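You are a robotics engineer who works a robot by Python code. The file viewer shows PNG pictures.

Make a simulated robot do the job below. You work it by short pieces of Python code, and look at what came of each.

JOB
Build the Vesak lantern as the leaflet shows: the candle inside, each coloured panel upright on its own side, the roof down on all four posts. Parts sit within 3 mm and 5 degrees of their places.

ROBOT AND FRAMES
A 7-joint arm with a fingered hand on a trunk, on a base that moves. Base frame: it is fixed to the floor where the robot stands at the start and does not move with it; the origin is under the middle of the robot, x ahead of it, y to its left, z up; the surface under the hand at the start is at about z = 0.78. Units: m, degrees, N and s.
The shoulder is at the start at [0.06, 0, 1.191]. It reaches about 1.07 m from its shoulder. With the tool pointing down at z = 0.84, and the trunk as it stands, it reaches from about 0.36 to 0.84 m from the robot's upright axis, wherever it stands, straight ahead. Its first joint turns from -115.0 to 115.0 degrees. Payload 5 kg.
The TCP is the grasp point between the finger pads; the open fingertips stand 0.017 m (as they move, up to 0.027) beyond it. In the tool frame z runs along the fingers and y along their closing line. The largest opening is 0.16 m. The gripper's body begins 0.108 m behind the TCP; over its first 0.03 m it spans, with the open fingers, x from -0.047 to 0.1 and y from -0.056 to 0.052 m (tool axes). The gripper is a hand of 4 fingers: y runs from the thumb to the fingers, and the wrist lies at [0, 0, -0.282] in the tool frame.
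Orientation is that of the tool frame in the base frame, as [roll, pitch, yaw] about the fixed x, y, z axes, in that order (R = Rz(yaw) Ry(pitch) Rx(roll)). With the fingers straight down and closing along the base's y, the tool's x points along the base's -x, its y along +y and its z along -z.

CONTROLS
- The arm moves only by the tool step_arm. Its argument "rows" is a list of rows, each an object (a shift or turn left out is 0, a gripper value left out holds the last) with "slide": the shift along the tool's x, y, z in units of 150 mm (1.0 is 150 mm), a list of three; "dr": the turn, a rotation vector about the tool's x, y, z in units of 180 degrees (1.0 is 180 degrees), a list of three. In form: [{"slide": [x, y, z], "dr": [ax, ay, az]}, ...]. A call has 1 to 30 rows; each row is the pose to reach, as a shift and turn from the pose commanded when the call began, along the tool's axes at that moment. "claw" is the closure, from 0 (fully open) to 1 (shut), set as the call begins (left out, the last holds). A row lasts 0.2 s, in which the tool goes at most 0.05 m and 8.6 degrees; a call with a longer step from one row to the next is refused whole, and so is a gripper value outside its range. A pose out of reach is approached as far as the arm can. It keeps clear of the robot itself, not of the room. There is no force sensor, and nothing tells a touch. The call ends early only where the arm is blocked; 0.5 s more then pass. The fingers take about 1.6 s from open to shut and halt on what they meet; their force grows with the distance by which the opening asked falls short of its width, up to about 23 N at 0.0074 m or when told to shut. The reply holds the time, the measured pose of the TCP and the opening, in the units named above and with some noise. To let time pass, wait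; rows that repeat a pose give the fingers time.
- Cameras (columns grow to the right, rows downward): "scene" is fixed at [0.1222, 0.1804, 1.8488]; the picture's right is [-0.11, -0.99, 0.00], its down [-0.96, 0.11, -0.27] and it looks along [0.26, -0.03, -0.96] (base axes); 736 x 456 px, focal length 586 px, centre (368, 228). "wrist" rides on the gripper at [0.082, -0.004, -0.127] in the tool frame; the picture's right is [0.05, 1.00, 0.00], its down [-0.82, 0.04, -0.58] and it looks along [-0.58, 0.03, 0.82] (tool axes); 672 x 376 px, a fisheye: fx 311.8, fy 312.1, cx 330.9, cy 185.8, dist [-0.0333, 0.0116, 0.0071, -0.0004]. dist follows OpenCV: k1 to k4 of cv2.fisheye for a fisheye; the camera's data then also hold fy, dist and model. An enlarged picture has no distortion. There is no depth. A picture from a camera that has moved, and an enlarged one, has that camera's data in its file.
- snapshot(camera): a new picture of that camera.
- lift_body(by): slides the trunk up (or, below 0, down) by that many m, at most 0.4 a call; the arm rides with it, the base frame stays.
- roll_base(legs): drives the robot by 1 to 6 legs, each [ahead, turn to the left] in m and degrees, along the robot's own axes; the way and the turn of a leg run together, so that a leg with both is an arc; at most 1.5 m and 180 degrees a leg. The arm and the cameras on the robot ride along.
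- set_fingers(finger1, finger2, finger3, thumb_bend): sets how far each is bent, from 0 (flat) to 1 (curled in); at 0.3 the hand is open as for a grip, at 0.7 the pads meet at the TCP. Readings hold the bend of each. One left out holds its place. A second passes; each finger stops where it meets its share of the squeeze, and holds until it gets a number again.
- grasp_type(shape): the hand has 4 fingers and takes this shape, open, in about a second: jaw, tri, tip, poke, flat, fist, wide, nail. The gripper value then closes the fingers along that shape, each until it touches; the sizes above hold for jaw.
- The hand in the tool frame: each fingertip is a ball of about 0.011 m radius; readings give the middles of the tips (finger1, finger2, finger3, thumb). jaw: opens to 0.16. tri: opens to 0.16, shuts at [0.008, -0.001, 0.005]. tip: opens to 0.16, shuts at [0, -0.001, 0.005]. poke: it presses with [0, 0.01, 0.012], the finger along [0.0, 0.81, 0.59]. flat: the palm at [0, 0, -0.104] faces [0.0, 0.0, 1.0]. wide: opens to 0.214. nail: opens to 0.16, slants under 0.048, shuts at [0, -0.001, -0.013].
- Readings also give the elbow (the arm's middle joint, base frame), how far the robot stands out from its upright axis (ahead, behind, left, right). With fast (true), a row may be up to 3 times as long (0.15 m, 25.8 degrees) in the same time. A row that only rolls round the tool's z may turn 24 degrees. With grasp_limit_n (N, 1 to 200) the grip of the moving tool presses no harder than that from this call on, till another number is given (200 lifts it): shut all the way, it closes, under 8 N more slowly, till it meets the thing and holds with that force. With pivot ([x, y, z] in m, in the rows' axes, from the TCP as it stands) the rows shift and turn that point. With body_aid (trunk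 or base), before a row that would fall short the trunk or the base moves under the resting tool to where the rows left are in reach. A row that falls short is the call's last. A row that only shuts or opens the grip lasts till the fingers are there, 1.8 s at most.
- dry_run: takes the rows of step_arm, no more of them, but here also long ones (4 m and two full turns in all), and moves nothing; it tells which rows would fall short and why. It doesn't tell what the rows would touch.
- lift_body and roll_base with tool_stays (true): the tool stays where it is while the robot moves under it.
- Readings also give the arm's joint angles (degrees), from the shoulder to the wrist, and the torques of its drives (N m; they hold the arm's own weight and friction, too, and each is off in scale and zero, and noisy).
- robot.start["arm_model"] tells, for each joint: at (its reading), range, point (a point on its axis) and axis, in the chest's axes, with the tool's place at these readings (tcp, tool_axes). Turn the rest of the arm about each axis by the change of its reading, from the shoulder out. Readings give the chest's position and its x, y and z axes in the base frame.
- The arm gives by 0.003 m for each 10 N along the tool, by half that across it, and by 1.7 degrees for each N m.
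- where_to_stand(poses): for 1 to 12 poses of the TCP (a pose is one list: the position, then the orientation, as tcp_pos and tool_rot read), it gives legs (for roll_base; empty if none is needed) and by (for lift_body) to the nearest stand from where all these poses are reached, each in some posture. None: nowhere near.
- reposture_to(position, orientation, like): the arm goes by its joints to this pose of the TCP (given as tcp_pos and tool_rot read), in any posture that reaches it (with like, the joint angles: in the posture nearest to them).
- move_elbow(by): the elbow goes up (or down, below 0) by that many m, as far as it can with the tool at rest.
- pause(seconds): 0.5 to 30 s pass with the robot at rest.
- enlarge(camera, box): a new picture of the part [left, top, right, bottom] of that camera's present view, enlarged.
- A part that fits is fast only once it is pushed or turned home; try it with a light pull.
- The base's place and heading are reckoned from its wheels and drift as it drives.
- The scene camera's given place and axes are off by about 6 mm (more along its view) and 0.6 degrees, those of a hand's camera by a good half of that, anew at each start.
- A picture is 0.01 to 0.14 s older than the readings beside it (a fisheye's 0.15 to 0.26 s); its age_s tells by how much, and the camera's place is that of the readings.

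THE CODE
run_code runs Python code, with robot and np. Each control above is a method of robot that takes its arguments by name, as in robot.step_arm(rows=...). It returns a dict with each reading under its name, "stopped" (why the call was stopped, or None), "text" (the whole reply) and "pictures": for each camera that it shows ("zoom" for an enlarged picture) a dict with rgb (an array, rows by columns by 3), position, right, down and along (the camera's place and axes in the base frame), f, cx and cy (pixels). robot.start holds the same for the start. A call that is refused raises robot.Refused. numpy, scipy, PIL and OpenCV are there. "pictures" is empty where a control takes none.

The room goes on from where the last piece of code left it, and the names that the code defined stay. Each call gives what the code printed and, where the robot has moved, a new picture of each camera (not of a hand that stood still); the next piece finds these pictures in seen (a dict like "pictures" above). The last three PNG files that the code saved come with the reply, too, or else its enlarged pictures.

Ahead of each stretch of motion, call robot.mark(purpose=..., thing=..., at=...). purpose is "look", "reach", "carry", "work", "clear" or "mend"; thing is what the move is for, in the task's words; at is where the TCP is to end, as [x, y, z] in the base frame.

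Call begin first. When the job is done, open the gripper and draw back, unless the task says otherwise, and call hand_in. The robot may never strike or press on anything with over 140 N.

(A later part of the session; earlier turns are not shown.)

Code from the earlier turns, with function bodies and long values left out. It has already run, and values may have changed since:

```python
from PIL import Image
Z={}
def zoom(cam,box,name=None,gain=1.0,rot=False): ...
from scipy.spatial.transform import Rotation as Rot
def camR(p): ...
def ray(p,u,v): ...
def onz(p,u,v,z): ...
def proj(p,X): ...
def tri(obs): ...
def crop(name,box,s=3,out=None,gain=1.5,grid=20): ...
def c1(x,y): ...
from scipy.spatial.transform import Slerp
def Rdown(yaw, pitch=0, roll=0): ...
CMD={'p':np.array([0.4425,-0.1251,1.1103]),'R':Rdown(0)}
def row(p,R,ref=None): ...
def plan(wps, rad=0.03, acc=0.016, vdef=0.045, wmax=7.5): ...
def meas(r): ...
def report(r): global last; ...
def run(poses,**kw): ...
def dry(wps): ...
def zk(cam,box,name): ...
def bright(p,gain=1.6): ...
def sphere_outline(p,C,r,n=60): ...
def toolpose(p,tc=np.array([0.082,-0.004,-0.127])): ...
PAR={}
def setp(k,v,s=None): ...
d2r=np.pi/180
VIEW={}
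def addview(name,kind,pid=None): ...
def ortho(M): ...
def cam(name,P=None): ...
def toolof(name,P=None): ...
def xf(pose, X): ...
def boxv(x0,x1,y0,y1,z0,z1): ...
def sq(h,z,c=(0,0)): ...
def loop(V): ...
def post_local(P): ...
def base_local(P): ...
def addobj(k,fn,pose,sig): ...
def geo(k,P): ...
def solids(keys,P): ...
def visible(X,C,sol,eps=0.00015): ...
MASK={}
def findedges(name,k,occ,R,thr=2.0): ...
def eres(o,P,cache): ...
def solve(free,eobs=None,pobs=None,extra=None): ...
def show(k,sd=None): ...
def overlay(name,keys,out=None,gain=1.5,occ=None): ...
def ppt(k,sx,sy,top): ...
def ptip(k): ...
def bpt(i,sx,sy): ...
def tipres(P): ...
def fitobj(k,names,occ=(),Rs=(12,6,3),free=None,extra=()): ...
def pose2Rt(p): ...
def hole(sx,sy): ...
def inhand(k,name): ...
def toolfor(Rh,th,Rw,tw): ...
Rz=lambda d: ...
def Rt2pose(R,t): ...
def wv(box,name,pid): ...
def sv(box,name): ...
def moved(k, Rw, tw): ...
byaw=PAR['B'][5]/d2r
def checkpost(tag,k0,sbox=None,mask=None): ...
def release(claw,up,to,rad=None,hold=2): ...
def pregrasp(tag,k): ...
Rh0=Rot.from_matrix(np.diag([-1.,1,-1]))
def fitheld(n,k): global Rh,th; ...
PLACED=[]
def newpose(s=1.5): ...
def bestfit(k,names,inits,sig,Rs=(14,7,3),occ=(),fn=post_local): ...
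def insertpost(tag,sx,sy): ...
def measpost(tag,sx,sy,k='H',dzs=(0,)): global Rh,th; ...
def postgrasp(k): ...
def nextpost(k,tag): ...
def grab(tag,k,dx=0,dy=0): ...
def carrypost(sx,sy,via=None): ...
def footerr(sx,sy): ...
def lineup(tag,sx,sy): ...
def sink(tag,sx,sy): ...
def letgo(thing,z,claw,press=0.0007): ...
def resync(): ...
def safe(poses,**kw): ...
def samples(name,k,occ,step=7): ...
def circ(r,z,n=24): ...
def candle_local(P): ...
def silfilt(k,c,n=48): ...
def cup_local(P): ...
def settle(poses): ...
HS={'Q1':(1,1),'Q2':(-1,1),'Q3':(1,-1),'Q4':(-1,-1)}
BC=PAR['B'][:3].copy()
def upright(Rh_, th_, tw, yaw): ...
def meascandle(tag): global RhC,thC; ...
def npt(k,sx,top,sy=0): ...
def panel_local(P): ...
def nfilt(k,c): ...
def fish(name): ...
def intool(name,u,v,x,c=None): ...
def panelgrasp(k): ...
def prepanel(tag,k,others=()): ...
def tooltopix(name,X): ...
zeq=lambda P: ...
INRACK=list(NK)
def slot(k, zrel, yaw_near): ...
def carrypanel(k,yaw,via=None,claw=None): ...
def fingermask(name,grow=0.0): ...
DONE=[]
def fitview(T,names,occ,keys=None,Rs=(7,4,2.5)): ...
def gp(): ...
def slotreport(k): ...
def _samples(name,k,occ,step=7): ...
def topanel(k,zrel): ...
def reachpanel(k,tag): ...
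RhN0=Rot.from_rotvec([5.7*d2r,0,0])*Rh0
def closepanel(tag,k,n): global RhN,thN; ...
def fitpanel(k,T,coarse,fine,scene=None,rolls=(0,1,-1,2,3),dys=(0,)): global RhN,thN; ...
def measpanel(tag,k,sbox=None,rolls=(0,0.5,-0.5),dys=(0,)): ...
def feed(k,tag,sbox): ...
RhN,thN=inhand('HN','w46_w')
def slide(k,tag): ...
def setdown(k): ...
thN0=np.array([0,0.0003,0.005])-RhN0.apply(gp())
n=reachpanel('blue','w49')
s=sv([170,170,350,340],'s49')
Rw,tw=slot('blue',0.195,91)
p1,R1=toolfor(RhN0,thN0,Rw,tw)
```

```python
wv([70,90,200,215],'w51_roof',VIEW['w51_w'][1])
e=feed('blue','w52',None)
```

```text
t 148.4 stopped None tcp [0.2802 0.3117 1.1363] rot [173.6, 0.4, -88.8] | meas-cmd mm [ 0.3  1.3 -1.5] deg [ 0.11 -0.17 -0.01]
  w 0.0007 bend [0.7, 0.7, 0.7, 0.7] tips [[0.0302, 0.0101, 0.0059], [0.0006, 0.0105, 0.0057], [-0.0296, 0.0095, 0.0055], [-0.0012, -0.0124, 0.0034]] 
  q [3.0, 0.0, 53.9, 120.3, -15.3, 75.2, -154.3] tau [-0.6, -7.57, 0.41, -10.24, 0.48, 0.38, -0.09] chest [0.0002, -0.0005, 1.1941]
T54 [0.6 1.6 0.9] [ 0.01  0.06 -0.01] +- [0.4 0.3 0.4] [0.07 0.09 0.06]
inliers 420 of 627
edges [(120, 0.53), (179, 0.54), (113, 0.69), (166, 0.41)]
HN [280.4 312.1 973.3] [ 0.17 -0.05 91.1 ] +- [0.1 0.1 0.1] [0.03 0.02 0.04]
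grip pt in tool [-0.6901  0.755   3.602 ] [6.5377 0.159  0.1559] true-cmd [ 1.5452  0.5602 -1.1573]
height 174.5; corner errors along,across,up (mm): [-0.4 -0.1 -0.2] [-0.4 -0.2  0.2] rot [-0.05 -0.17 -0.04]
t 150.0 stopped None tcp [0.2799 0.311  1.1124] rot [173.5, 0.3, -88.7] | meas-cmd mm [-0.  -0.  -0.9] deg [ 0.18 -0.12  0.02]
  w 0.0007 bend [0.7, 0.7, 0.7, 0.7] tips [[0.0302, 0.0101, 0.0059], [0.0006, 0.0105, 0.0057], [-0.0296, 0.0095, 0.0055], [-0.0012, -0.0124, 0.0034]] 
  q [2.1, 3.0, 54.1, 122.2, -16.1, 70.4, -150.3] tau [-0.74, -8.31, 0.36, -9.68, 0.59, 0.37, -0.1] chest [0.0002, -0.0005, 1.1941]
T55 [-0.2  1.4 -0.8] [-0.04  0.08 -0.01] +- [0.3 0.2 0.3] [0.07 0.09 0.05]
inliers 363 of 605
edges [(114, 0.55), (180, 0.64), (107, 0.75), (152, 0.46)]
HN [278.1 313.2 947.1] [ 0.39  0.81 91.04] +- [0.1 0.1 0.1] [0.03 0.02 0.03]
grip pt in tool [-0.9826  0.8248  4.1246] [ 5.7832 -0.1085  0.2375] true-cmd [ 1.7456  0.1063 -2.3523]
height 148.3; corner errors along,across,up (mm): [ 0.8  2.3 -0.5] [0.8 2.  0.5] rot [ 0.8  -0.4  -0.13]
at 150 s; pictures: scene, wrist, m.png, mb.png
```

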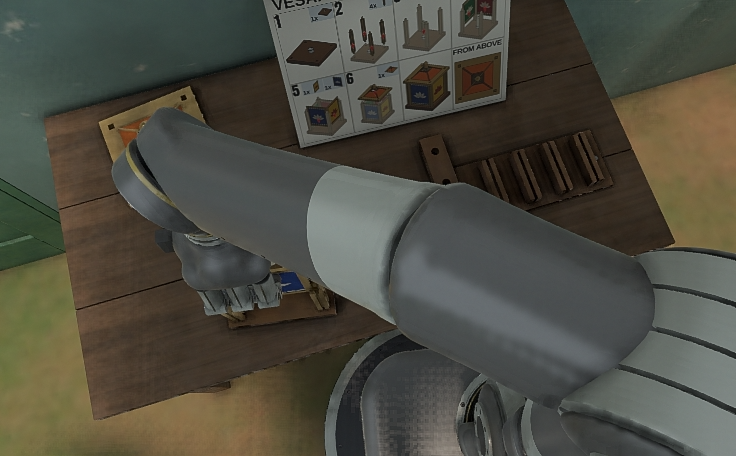

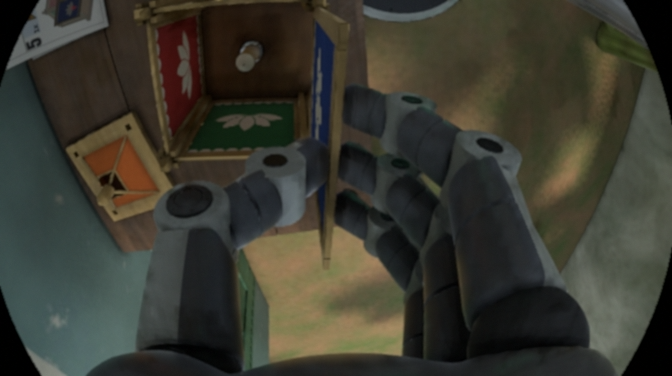

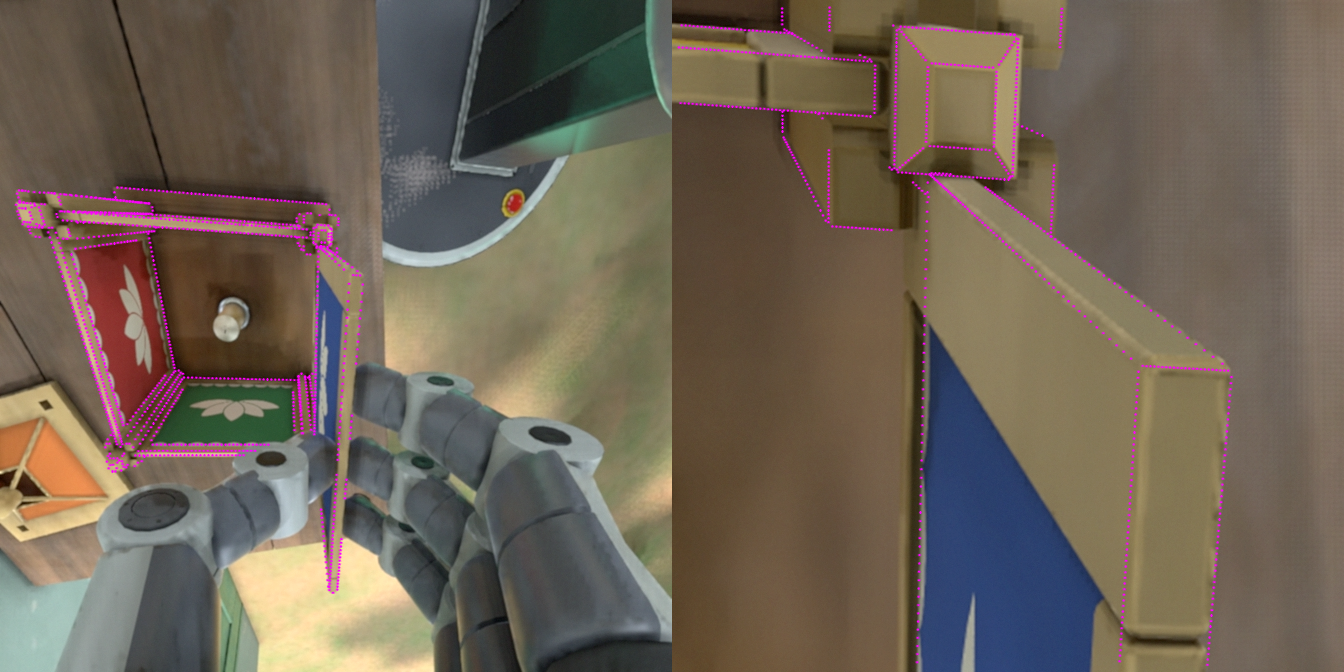

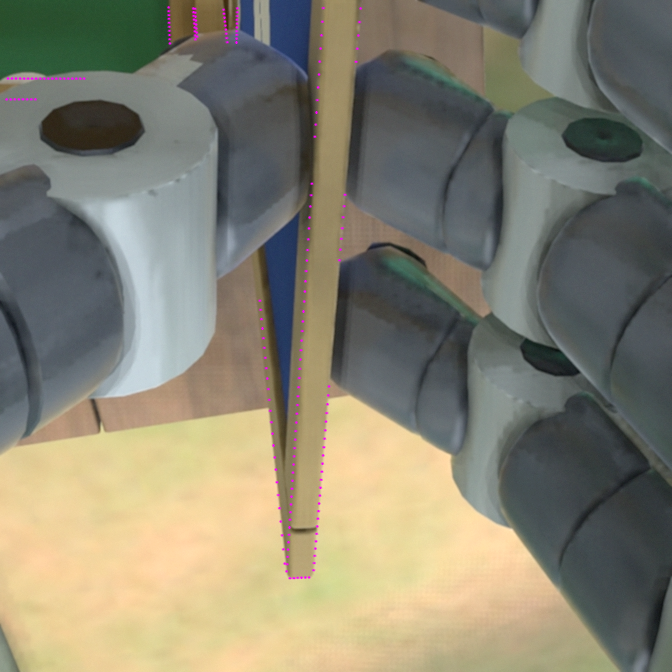

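```python
RhN=Rot.from_rotvec(np.array([6.5377,0.159,0.1559])*d2r)*Rh0; thN=np.array([-0.00069,0.000755,0.0036])-RhN.apply(gp())
t,R=toolof('w52b_w'); PAR['HN']=Rt2pose(R*RhN,t+R.apply(thN)); e=slotreport('blue')
assert np.abs(e[:,:2]).max()<0.0015
slide('blue','w53')
Image.open('m.png').save('m2.png')
```

```text
height 148.8; corner errors along,across,up (mm): [-0.2 -0.  -0.2] [-0.2 -0.1  0.2] rot [ 0.05 -0.14 -0.03]
t 153.0 stopped None tcp [0.2799 0.3118 0.963 ] rot [173.5, 0.3, -88.9] | meas-cmd mm [ 0.1  0.3 -2. ] deg [ 0.18 -0.12 -0.18]
  w 0.0007 bend [0.7, 0.7, 0.7, 0.7] tips [[0.0302, 0.0101, 0.0059], [0.0006, 0.0105, 0.0057], [-0.0296, 0.0095, 0.0055], [-0.0012, -0.0124, 0.0034]] 
  q [-10.2, 23.3, 45.4, 129.7, -29.4, 44.9, -124.8] tau [-0.74, -14.83, 3.44, -6.39, 0.45, 0.32, -0.09] chest [0.0003, -0.0004, 1.1941]
T56 [-0.8  0.7 -0.8] [-0.    0.07  0.11] +- [0.1 0.1 0.2] [0.05 0.06 0.04]
height 0.2; corner errors along,across,up (mm): [ 1.4  0.9 -0.2] [1.4 0.5 0.2] rot [ 0.   -0.14 -0.16]
at 153 s; pictures: scene, wrist
```

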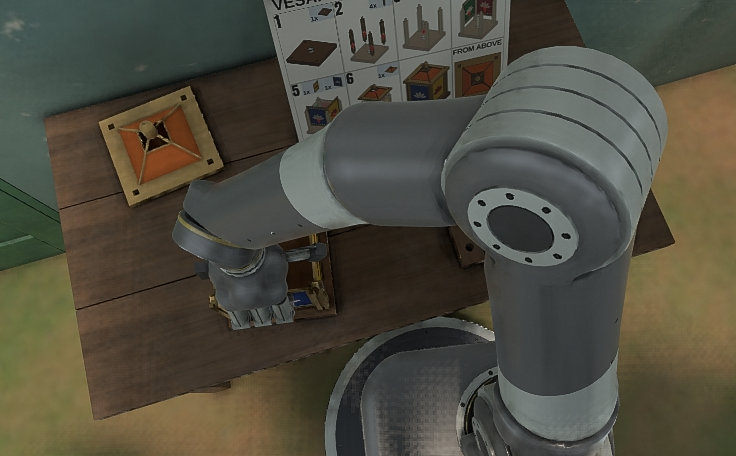

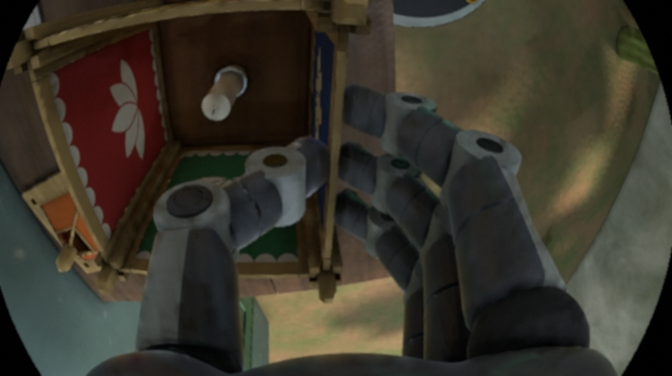

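```python
sv([90,80,230,212],'s53_roof'); sv([120,105,180,160],'s53_knob')
setp('rd',[0.095,0.075,0.0058,0.014],np.array([.003,.001,.001,.005]))
def roof_local(P):
    B,h,hh,th=P['rd']; E=loop(sq(B,th))+loop(sq(B,0))
    for c in sq(h,0): E+=loop(sq(hh,th,c[:2]))
    return E,[boxv(-B,B,-B,B,0,th),np.r_[sq(0.06,th),sq(0.024,th+0.035)]]
def rpt(i,sx,sy,top=1): return lambda P: xf(P['R'],np.array([sx*P['rd'][i],sy*P['rd'][i],P['rd'][3]*top]))
addobj('R',roof_local,[0.59,0.53,0.779,0,0,13*d2r],[.03,.03,.0005,1e-5,1e-5,.2])
po=[('roof',rpt(1,1,1),(188,164),1),('roof',rpt(1,1,-1),(442,62),1),('roof',rpt(1,-1,-1),(536,286),1),('roof',rpt(1,-1,1),(274,394),1),('roof',rpt(0,1,1),(144,149),1),('roof',rpt(0,1,-1),(465,22),1),('roof',rpt(0,-1,-1),(584,305),1),('roof',rpt(0,-1,1),(252,441),1),
('w0_roof',rpt(1,-1,-1),(146,280),1.5),('w0_roof',rpt(1,-1,1),(465,215),1.5),('w0_roof',rpt(0,-1,1),(529,172),1.5)]
sd=solve(['R','rd'],eobs=[],pobs=po,extra=[]); show('R',sd); show('rd',sd)
sd,eo=fitobj('R',['s53_roof','roof','w51_roof'],Rs=(4,2.5),free=['R','rd']); show('R',sd); show('rd',sd)
Image.fromarray(np.hstack([overlay(q,['R'],'') for q in ('w51_roof','w3_roof','w0_roof')])).save('r3.png'); overlay('s53_roof',['R']); Image.fromarray(bright(Z['s53_knob'],1.3)).save('k.png')
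```

```text
R [628.4 522.6 779. ] [ 0.    0.   18.21] +- [0.3 0.3 0.5] [0.   0.   0.09]
rd [94.8  75.02  5.8  11.93] +- [0.2  0.18 1.   0.69]
edges [(308, 0.28), (314, 0.2), (317, 0.66)]
R [627.7 522.6 779.3] [-0.   -0.   18.31] +- [0.2 0.2 0.4] [0.   0.   0.04]
rd [94.73 74.86  5.63 13.69] +- [0.12 0.07 0.06 0.4 ]
at 153 s; pictures: s53_roof_o.png, k.png
```

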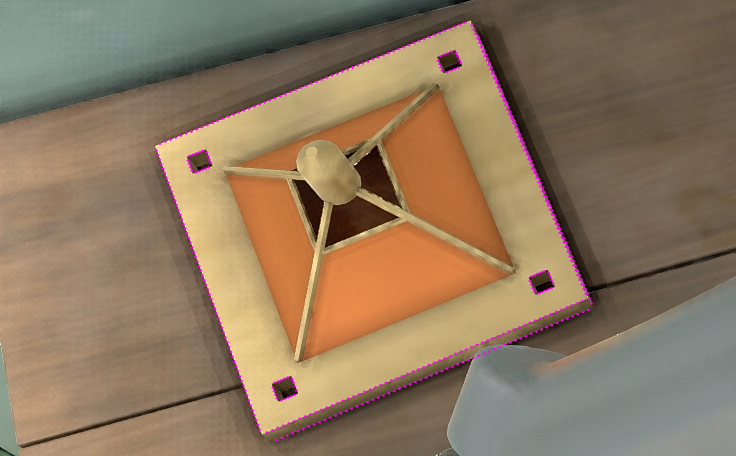

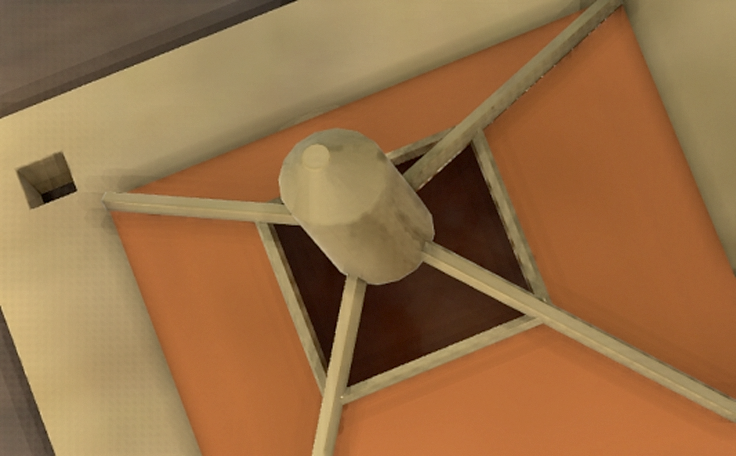

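View /workdir/runs/start0/r3.png

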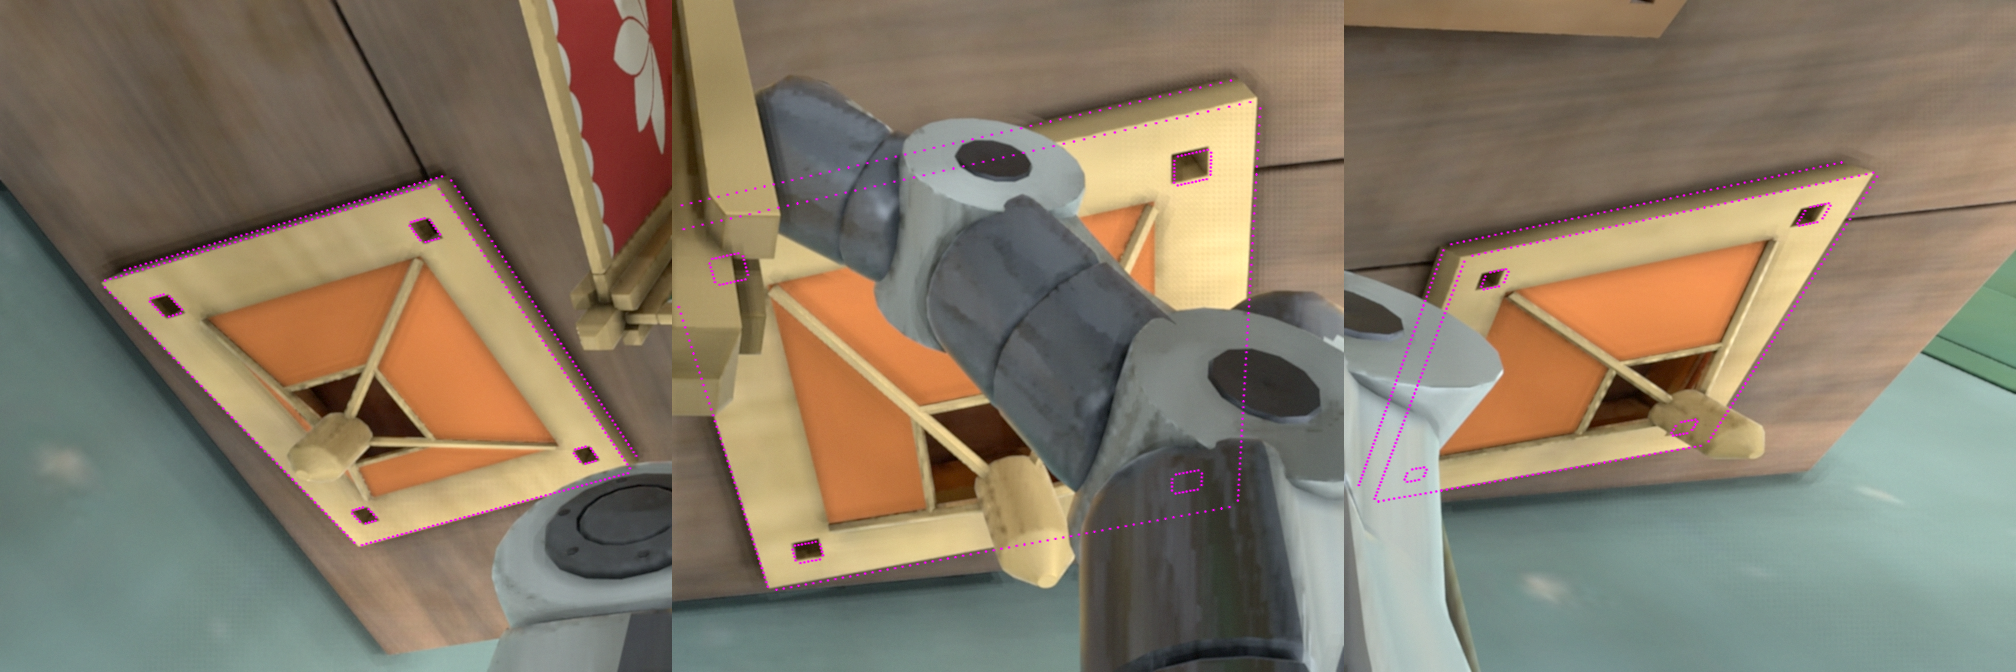

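```python
print(tri([(cam('s53_knob'),316,156),(cam('w3_roof'),376,582),(cam('w51_roof'),303,468)]))
def onaxis(name,u,v):
    c=cam(name); d=ray(c,u,v); o=c['position']; s=np.dot(PAR['R'][:2]-o[:2],d[:2])/np.dot(d[:2],d[:2]); X=o+s*d; return X[2],np.linalg.norm(X[:2]-PAR['R'][:2]),s
print('top',onaxis('s53_knob',316,156),'shoulder',onaxis('s53_knob',336,180),'bottom',onaxis('s53_knob',381,234), 'dia',110/Z['s53_knob']['f']*1.16)
ry=PAR['R'][5]/d2r
for y in (90,0):
    Rg=Rz(ry+y)*Rot.from_rotvec([-4*d2r,0,0]).inv().inv()*Rdown(0); Rp=Rz(byaw-ry)*Rg
    g=np.r_[PAR['R'][:2],0.868]
    dry([(CMD['p']+[0,0,0.07],CMD['R']),(g+[-0.05,-0.03,0.17],Rg),(g+[0,0,0.08],Rg),(g,Rg),(g+[0,0,0.06],Rg),(g+[-0.03,-0.02,0.15],Rg),(g+[-0.05,-0.03,0.24],Rg),(np.r_[BC[:2],1.11],Rp),(np.r_[BC[:2],1.05],Rp)])
    print(Rg.as_euler('xyz',degrees=True))
```

```text
(array([0.6298, 0.5234, 0.8768]), [0.43, 1.12, 1.47])
top (np.float64(0.8807789143674563), np.float64(0.00014914744281823214), np.float64(1.1412203027507914)) shoulder (np.float64(0.8688776650259576), np.float64(0.00020505425368509494), np.float64(1.151273497521189)) bottom (np.float64(0.8411275773424398), np.float64(0.0003354122085809674), np.float64(1.1748486235594529)) dia 0.026261087900553624
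every row is in reach
fingertips at the last pose, as now bent (base frame): [[0.347, 0.284, 1.042], [0.346, 0.314, 1.042], [0.345, 0.344, 1.042], [0.368, 0.314, 1.046]]
[-176.        0.      -71.6919]
every row is in reach
fingertips at the last pose, as now bent (base frame): [[0.325, 0.323, 1.042], [0.355, 0.323, 1.042], [0.385, 0.324, 1.042], [0.356, 0.302, 1.046]]
[-176.        0.     -161.6919]
at 153 s; pictures: scene, wrist
```

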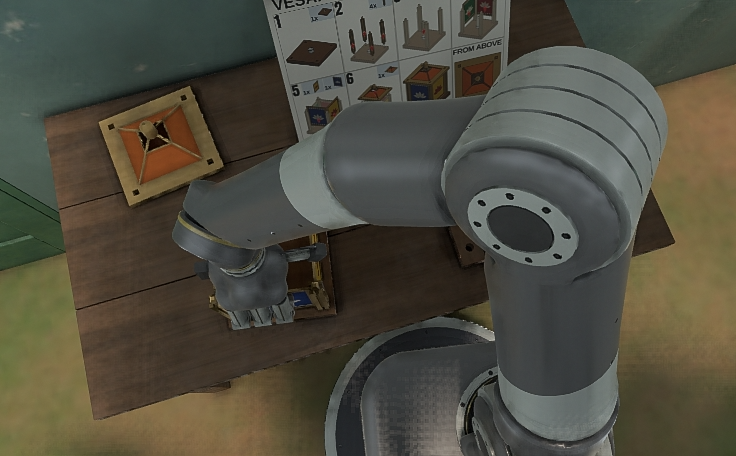

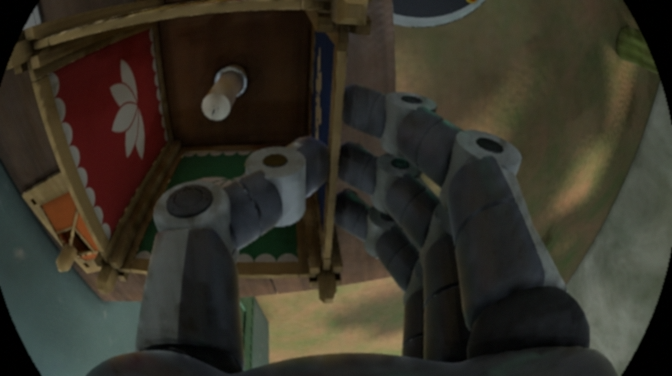

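```python
setdown('blue')
KZ=0.077
RhR=Rot.from_rotvec([3.8*d2r,0,0])*Rh0*Rz(-90); thR=np.array([0,-0.0003,0.005])-RhR.apply([0,0,KZ])
g,Rg=toolfor(RhR,thR,*pose2Rt(PAR['R'])); g=g-np.array([0.001,0.0005,-0.002]); print(g,Rg.as_euler('xyz',degrees=True))
robot.mark(purpose='reach',thing='roof',at=[float(x) for x in g])
c=CMD['p'].copy()
poses=settle(plan([((0.52,0.46,1.03),Rg),(g+[0,0,0.08],Rg),(g,Rg,0.025)],rad=[0.06,0.04],acc=0.012))
print(robot.dry_run(rows=[row(*q) for q in poses])['text'])
```

```text
t 155.5 stopped None tcp [0.2798 0.3126 1.0234] rot [173.5, 0.3, -88.9] | meas-cmd mm [ 0.   1.1 -1.6] deg [ 0.18 -0.12 -0.18]
  w 0.0235 bend [0.64, 0.64, 0.64, 0.64] tips [[0.03, 0.0234, 0.0075], [0.0007, 0.0232, 0.0058], [-0.0303, 0.0232, 0.0068], [-0.0001, -0.0252, 0.0045]] 
  q [-3.6, 15.2, 51.7, 127.6, -23.4, 54.6, -134.7] tau [-0.56, -11.43, 2.52, -8.75, 0.45, 0.45, -0.06] chest [0.0001, -0.0006, 1.1941]
[0.6267 0.5221 0.8633] [176.2     -0.     -71.6919]
would fall short: row 11, 12, 13, 14, 15, 16, 17 (row 11: joint 7 at its end (1 is at the shoulder); short by 0.005 m and 0.0 degrees; no clear posture reaches the last pose from here; it does with the base 0.1 m ahead and 0.0 to the left; it does with the tool turned by [5.0, -14.0, 0.0] degrees about the base axes; with body_aid the robot looks for a place from which the rows are in reach)
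fingertips at the last pose, as now bent (base frame): [[0.614, 0.488, 0.857], [0.604, 0.516, 0.858], [0.595, 0.544, 0.857], [0.65, 0.531, 0.857]]
at 156 s; pictures: scene, wrist
```

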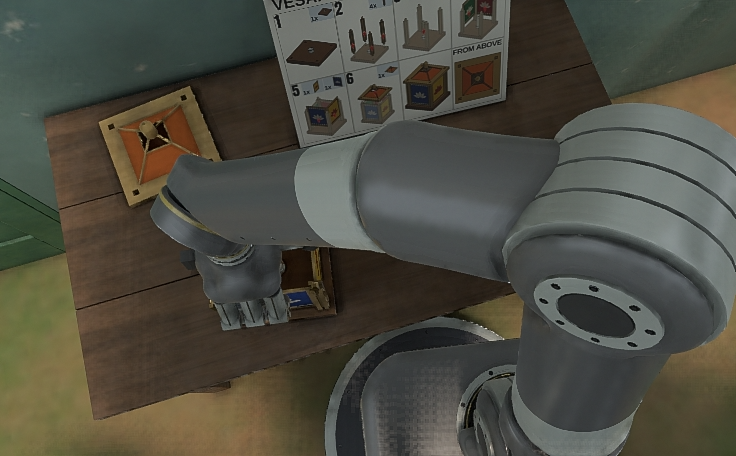

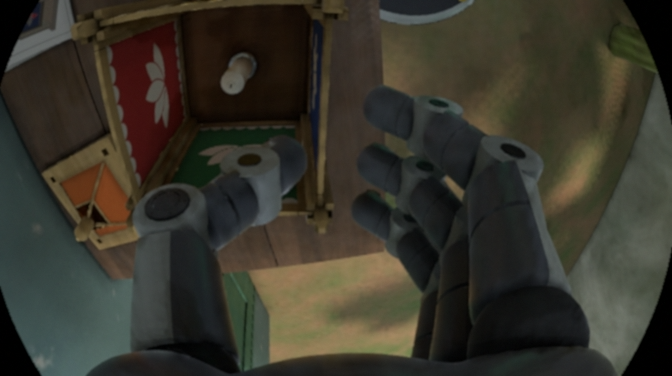

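```python
RhR=Rot.from_rotvec([3.8*d2r,0,0])*Rh0; thR=np.array([0,-0.0003,0.005])-RhR.apply([0,0,KZ])
g,Rg=toolfor(RhR,thR,*pose2Rt(PAR['R'])); g=g-np.array([0.001,0.0005,-0.002]); print(g,Rg.as_euler('xyz',degrees=True))
Rp=Rz(byaw-ry)*Rg
Rm=Slerp([0,1],Rot.concatenate([CMD['R'],Rg]))(0.8)
poses=settle(plan([((0.53,0.465,1.03),Rm),(g+[0,0,0.075],Rg),(g,Rg,0.025)],rad=[0.06,0.04],acc=0.012))
t1=robot.dry_run(rows=[row(*q) for q in poses+[(g+[0,0,0.04],Rg),(g+[-0.03,-0.02,0.15],Rg),(g+[-0.05,-0.03,0.24],Rg),(np.r_[BC[:2],1.11],Rp),(np.r_[BC[:2],1.05],Rp)]])['text']; print(len(poses),t1)
if 'every row is in reach' in t1:
    robot.mark(purpose='reach',thing='roof',at=[float(x) for x in g])
    r=robot.grasp_type(shape='tip'); report(r)
    r=safe(poses,claw=0.65)
    T=newpose(); n=wv([150,0,520,280],'w54',T); nk=wv([260,80,400,220],'w54_k',T)
    overlay(n,['R']); overlay(nk,['R'])
```

```text
[0.6267 0.5221 0.8633] [ 176.2       0.     -161.6919]
19 every row is in reach
fingertips at the last pose, as now bent (base frame): [[0.325, 0.337, 1.043], [0.355, 0.337, 1.044], [0.385, 0.338, 1.043], [0.356, 0.289, 1.043]]
t 156.4 stopped None tcp [0.28   0.3128 1.0231] rot [173.5, 0.3, -88.9] | meas-cmd mm [ 0.2  1.3 -1.9] deg [ 0.18 -0.12 -0.18]
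  w 0.1597 bend [0.1, 0.31, 0.1, 0.31] tips [[0.0301, 0.1153, -0.0068], [0.0006, 0.0892, 0.0068], [-0.0299, 0.115, -0.0069], [0.0001, -0.0885, 0.006]] 
  q [-3.7, 15.3, 51.7, 127.5, -23.4, 54.6, -134.7] tau [-0.25, -11.45, 2.4, -8.17, 0.59, 0.43, -0.09] chest [0.0003, -0.0005, 1.1941]
t 160.4 stopped None tcp [0.6269 0.5231 0.8629] rot [176.3, -0.1, -161.8] | meas-cmd mm [ 0.2  1.  -0.4] deg [-0.13  0.06 -0.11]
  w 0.0559 bend [0.02, 0.56, 0.02, 0.56] tips [[0.0297, 0.1238, -0.0135], [0.0, 0.0395, 0.0065], [-0.03, 0.1238, -0.0136], [0.0, -0.0407, 0.0042]] 
  q [-35.3, 76.3, 19.7, 36.8, -39.6, 79.6, -84.6] tau [0.04, -35.93, 2.92, -10.46, 0.67, 0.15, -0.06] chest [0.0003, -0.0003, 1.1941]
at 160 s; pictures: scene, wrist, w54_o.png, w54_k_o.png
```

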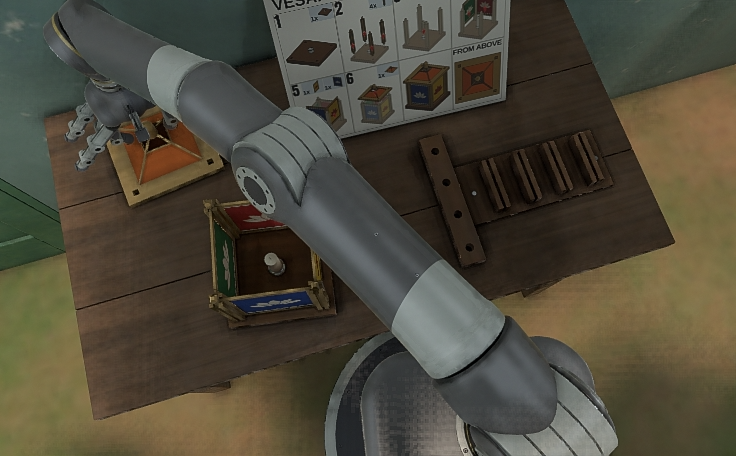

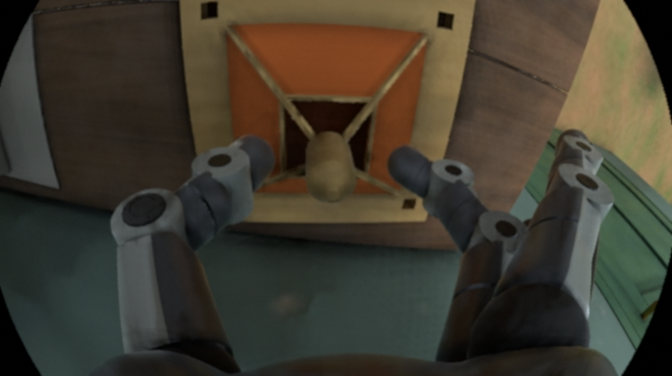

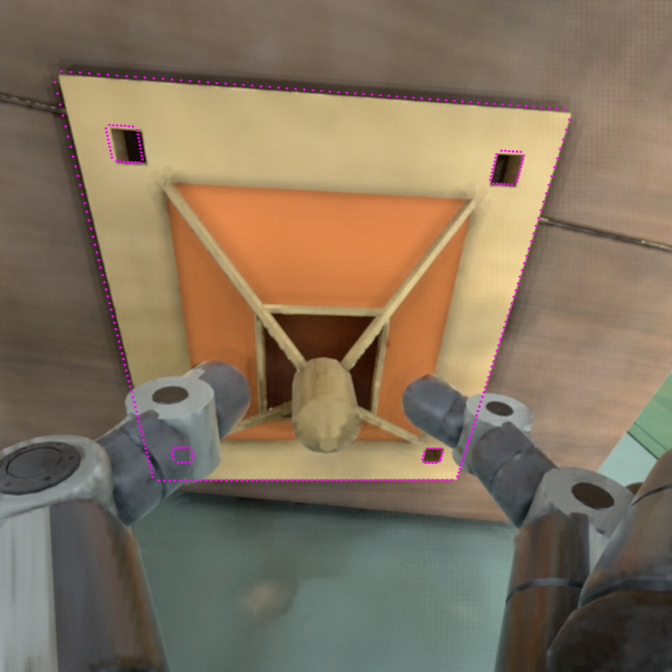

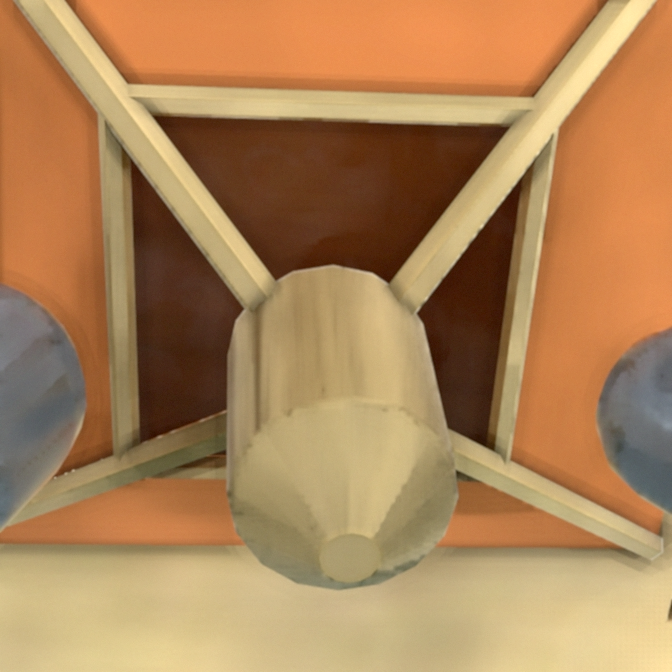

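```python
fingermask(n)
eo_s=[findedges(q,'R',[],2.5) for q in ('s53_roof','roof','w51_roof')]
for R_ in (7,4,2.5):
    o=findedges(n,'R',[],R_); sd=solve([T,'R','rd'],eobs=[o]+eo_s,pobs=[],extra=[])
for k in (T,'R','rd'): show(k,sd)
print(np.median(np.abs(eres(o,PAR,{}))))
Rn,tn=inhand('R',n); print('knob in tool',(tn+Rn.apply([0,0,KZ]))*1000,np.degrees((Rn*Rh0).as_rotvec()),'true-cmd',(toolof(n)[0]-CMD['p'])*1000)
print('knob top px',proj(cam(nk),xf(PAR['R'],np.array([0,0,0.101]))))
s=sv([185,180,345,335],'s54'); overlay(s,['B']+PLACED+DONE); overlay(n,['R'])
```

```text
T57 [-0.4 -1.1  1.3] [-0.03  0.01  0.01] +- [0.2 0.3 0.4] [0.13 0.11 0.07]
R [627.8 522.7 779.2] [-0.   -0.   18.31] +- [0.2 0.2 0.4] [0.   0.   0.04]
rd [94.79 74.86  5.57 13.53] +- [0.1  0.07 0.05 0.38]
0.1078863203581079
knob in tool [-2.4772 -0.0577  6.3486] [ 3.7973 -0.1469  0.0392] true-cmd [-1.0903 -0.4703 -0.7865]
knob top px [[350.2495 555.4915]]
at 160 s; pictures: s54_o.png, w54_o.png
```

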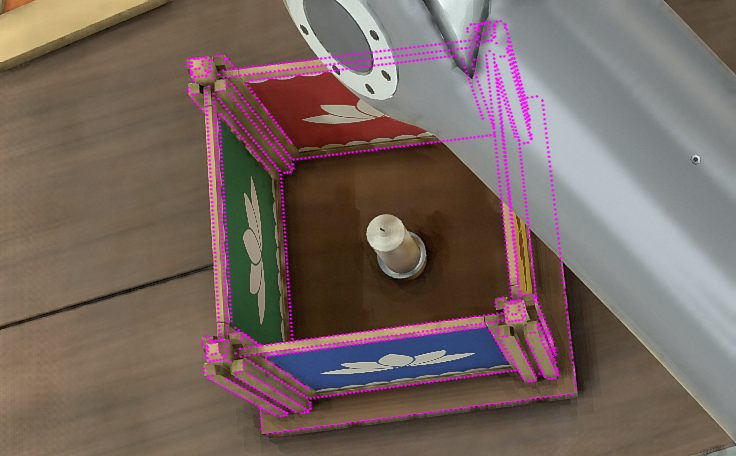

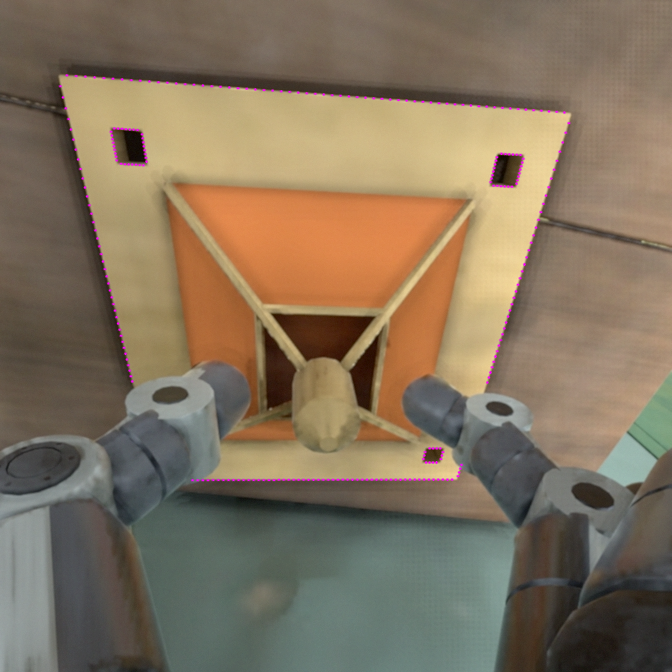

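```python
g=CMD['p']+CMD['R'].apply([-0.0022,0,0.0013]); r=safe([(g,CMD['R'])]*9,claw=1.0,grasp_limit_n=18)
def roofinhand(tag,pose0=None):
    global RhR,thR
    T=newpose(); n=wv([150,0,520,280],tag,T); n1=wv([165,0,265,70],tag+'_l',T); n2=wv([400,0,500,70],tag+'_r',T)
    for q in (n,n1,n2): fingermask(q)
    t,R=toolof(n); g0=thR+RhR.apply([0,0,KZ]); inits=[]
    for a,b in [(0,0),(1.5,0),(-1.5,0),(0,1.5),(0,-1.5)]:
        A=Rot.from_rotvec([a*d2r,b*d2r,0]); inits.append(Rt2pose(R*A*RhR,t+R.apply(g0+A.apply(thR-g0))))
    sd,eo=bestfit('HR',[n],inits,[.01,.01,.005,.1,.1,.1],Rs=(12,6,3),fn=roof_local)
    sd,eo=fitobj('HR',[n,n1,n2],Rs=(5,3)); show('HR',sd)
    RhR,thR=inhand('HR',n); print('knob in tool',(thR+RhR.apply([0,0,KZ]))*1000,np.degrees((RhR*Rh0).as_rotvec()))
    overlay(n,['HR']); return T,n,n1,n2,eo
T,n,n1,n2,eo=roofinhand('w55')
```

```text
t 163.4 stopped None tcp [0.6277 0.5229 0.8592] rot [176.3, -0.1, -161.7] | meas-cmd mm [-1.1  0.1 -2.8] deg [-0.13  0.06 -0.01]
  w 0.0188 bend [0.24, 0.66, 0.24, 0.65] tips [[0.0298, 0.0978, 0.0037], [-0.0003, 0.0187, 0.0065], [-0.0298, 0.0979, 0.0043], [-0.0008, -0.0219, 0.004]] 
  q [-35.5, 77.0, 19.6, 35.4, -39.7, 80.2, -85.1] tau [-0.93, -36.8, 3.16, -10.73, 0.5, 0.3, -0.17] chest [0.0004, -0.0004, 1.1941]
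inliers 197 of 202
edges [(202, 0.46), (115, 0.31), (156, 0.28)]
HR [628.  524.5 779.9] [ 0.11  0.18 18.38] +- [0.  0.1 0.2] [0.17 0.15 0.02]
knob in tool [0.7366 0.9856 3.2669] [ 3.6317  0.0948 -0.0408]
at 163 s; pictures: scene, wrist, w55_o.png
```

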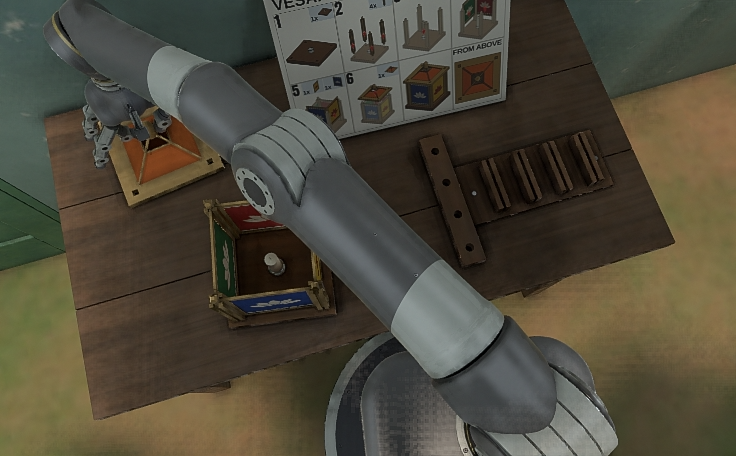

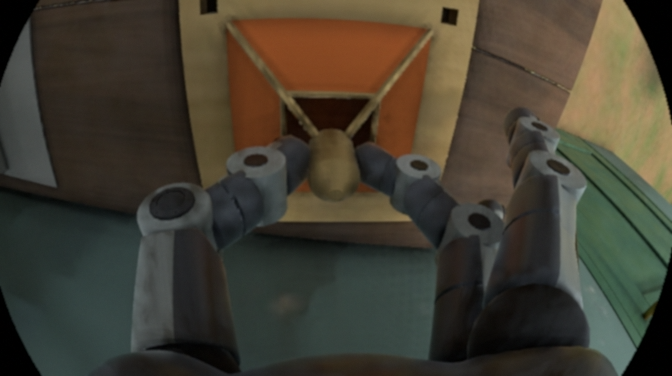

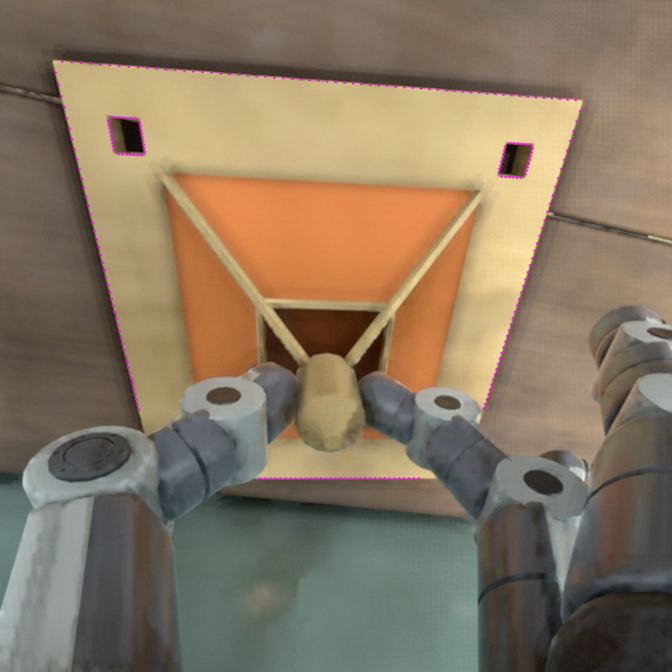

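```python
TOPS=np.array([xf(PAR[q],np.array([0,0,0.18])) for q in PLACED]); LC=TOPS.mean(0); print(LC,BC)
ZR=PAR['B'][2]+0.0007+PAR['pd'][2]; ZT=ZR+PAR['pd'][5]; print(ZR,ZT)
p1,R1=toolfor(RhR,thR,Rz(byaw),np.r_[LC[:2],ZT+0.009]); p1=p1-np.array([0.001,0.0005,-0.002])
robot.mark(purpose='carry',thing='roof',at=[float(x) for x in p1-[0,0,0.028]])
c=CMD['p'].copy();R0=CMD['R']; zt=p1[2]+0.035
poses=settle(plan([(c+[0,0,0.04],R0,0.015),(c+[-0.03,-0.02,0.15],R0,0.04),(np.r_[c[:2]+[-0.05,-0.03],zt],R0,0.04),(np.r_[p1[:2],zt],R1,0.04),(p1,R1,0.012)],rad=[0.02,0.04,0.04,0.02],acc=0.008)); print(len(poses))
r=safe(poses)
T,n,n1,n2,eo=roofinhand('w56')
s=sv([170,170,360,345],'s56'); overlay(s,['HR','B']+PLACED)
```

```text
[0.3554 0.3136 0.9793] [0.3554 0.3133 0.7988]
0.9689141130944503 0.9876813005655868
24
t 168.3 stopped None tcp [0.3553 0.313  1.0778] rot [176.4, 0.1, -179.1] | meas-cmd mm [ 0.1  1.1 -1.1] deg [-0.03 -0.01  0.02]
  w 0.0188 bend [0.24, 0.66, 0.24, 0.65] tips [[0.0298, 0.0978, 0.0037], [-0.0003, 0.0187, 0.0065], [-0.0298, 0.0979, 0.0043], [-0.0008, -0.0219, 0.004]] 
  q [-22.3, 7.2, 24.1, 121.7, -15.8, 57.2, -59.8] tau [-0.23, -15.49, 0.62, -10.12, 0.57, 0.09, -0.16] chest [0.0004, -0.0003, 1.1941]
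inliers 202 of 203
edges [(203, 0.35), (115, 0.26), (163, 0.22)]
HR [355.6 313.9 998.4] [ 0.11 -0.05  1.19] +- [0.  0.1 0.2] [0.17 0.15 0.02]
knob in tool [0.7206 1.0252 3.204 ] [ 3.5096 -0.0233 -0.2234]
at 168 s; pictures: scene, wrist, w56_o.png, s56_o.png
```

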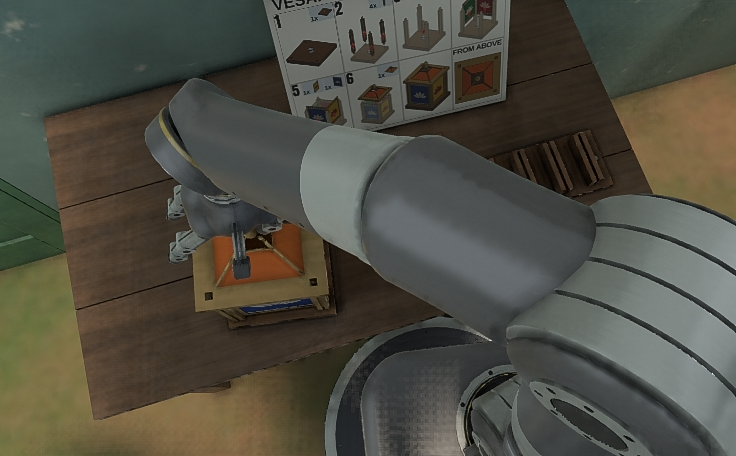

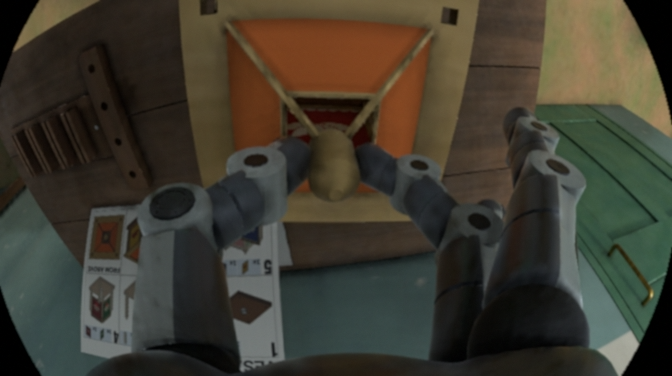

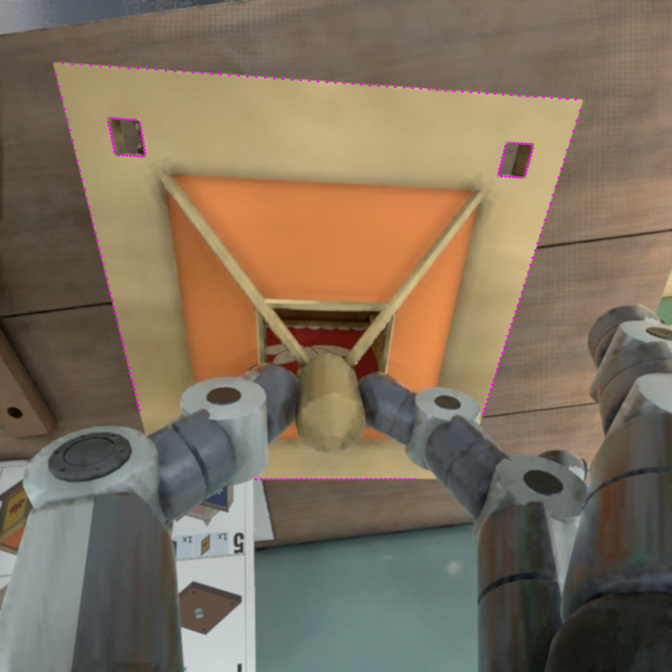

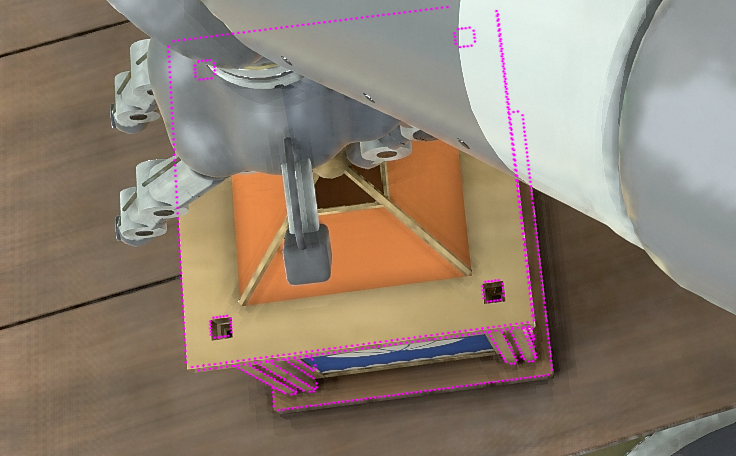

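```python
def rooffit(tag,T,wn):
    s1=sv([185,255,275,320],tag+'_s1'); s2=sv([260,250,350,315],tag+'_s2')
    m=[[(0,0),(736,0),(736,250),(640,245),(530,180),(400,140),(240,175),(180,215),(100,260),(0,260)]]
    # keep only the part of the scene views below the hand and arm
    for q in (s1,s2):
        v0=proj(cam(q),xf(PAR['HR'],np.array([[-0.02,0.12,0.014],[-0.02,-0.12,0.014]]))); MASK[q]=[[(-3000,-3000),(3000,-3000),tuple(v0[1]+(v0[1]-v0[0])),tuple(v0[0]+(v0[0]-v0[1]))]]
    for R_ in (6,3,2.5):
        eo=[o for o in (findedges(q,'HR',[],R_) for q in wn+[s1,s2]) if o]; sd=solve(['HR',T],eobs=eo,pobs=[],extra=[])
    show('HR',sd); show(T,sd); print([round(float(np.median(np.abs(eres(o,PAR,{})))),2) for o in eo])
    for q in PLACED:
        sx,sy=HS[q]; print(q,np.round((xf(PAR['HR'],np.array([sx*0.075,sy*0.075,0]))-np.r_[xf(PAR[q],np.array([0,0,0.185]))[:2],ZR])*1000,1))
    Image.fromarray(np.hstack([overlay(q,['HR','B']+PLACED,'') for q in (s1,s2)])).save('rs.png')
    Image.fromarray(np.hstack([overlay(q,['HR'],'',gain=1.8) for q in wn[1:]])).save('rw.png')
rooffit('w56',T,[n,n1,n2])
```

```text
HR [354.3 313.3 998.7] [ 0.01 -0.    1.21] +- [0.1 0.1 0.6] [0.19 0.19 0.05]
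T59 [-1.2 -0.5  0.3] [-0.05  0.04  0.02] +- [0.2 0.2 0.5] [0.14 0.14 0.05]
[0.35, 0.27, 0.27, 0.21, 0.39]
Q1 [-1.7  0.1 29.8]
Q2 [-1.  -1.  29.8]
Q3 [-1.   0.3 29.8]
Q4 [-0.8 -0.6 29.8]
at 168 s; pictures: rs.png, rw.png
```

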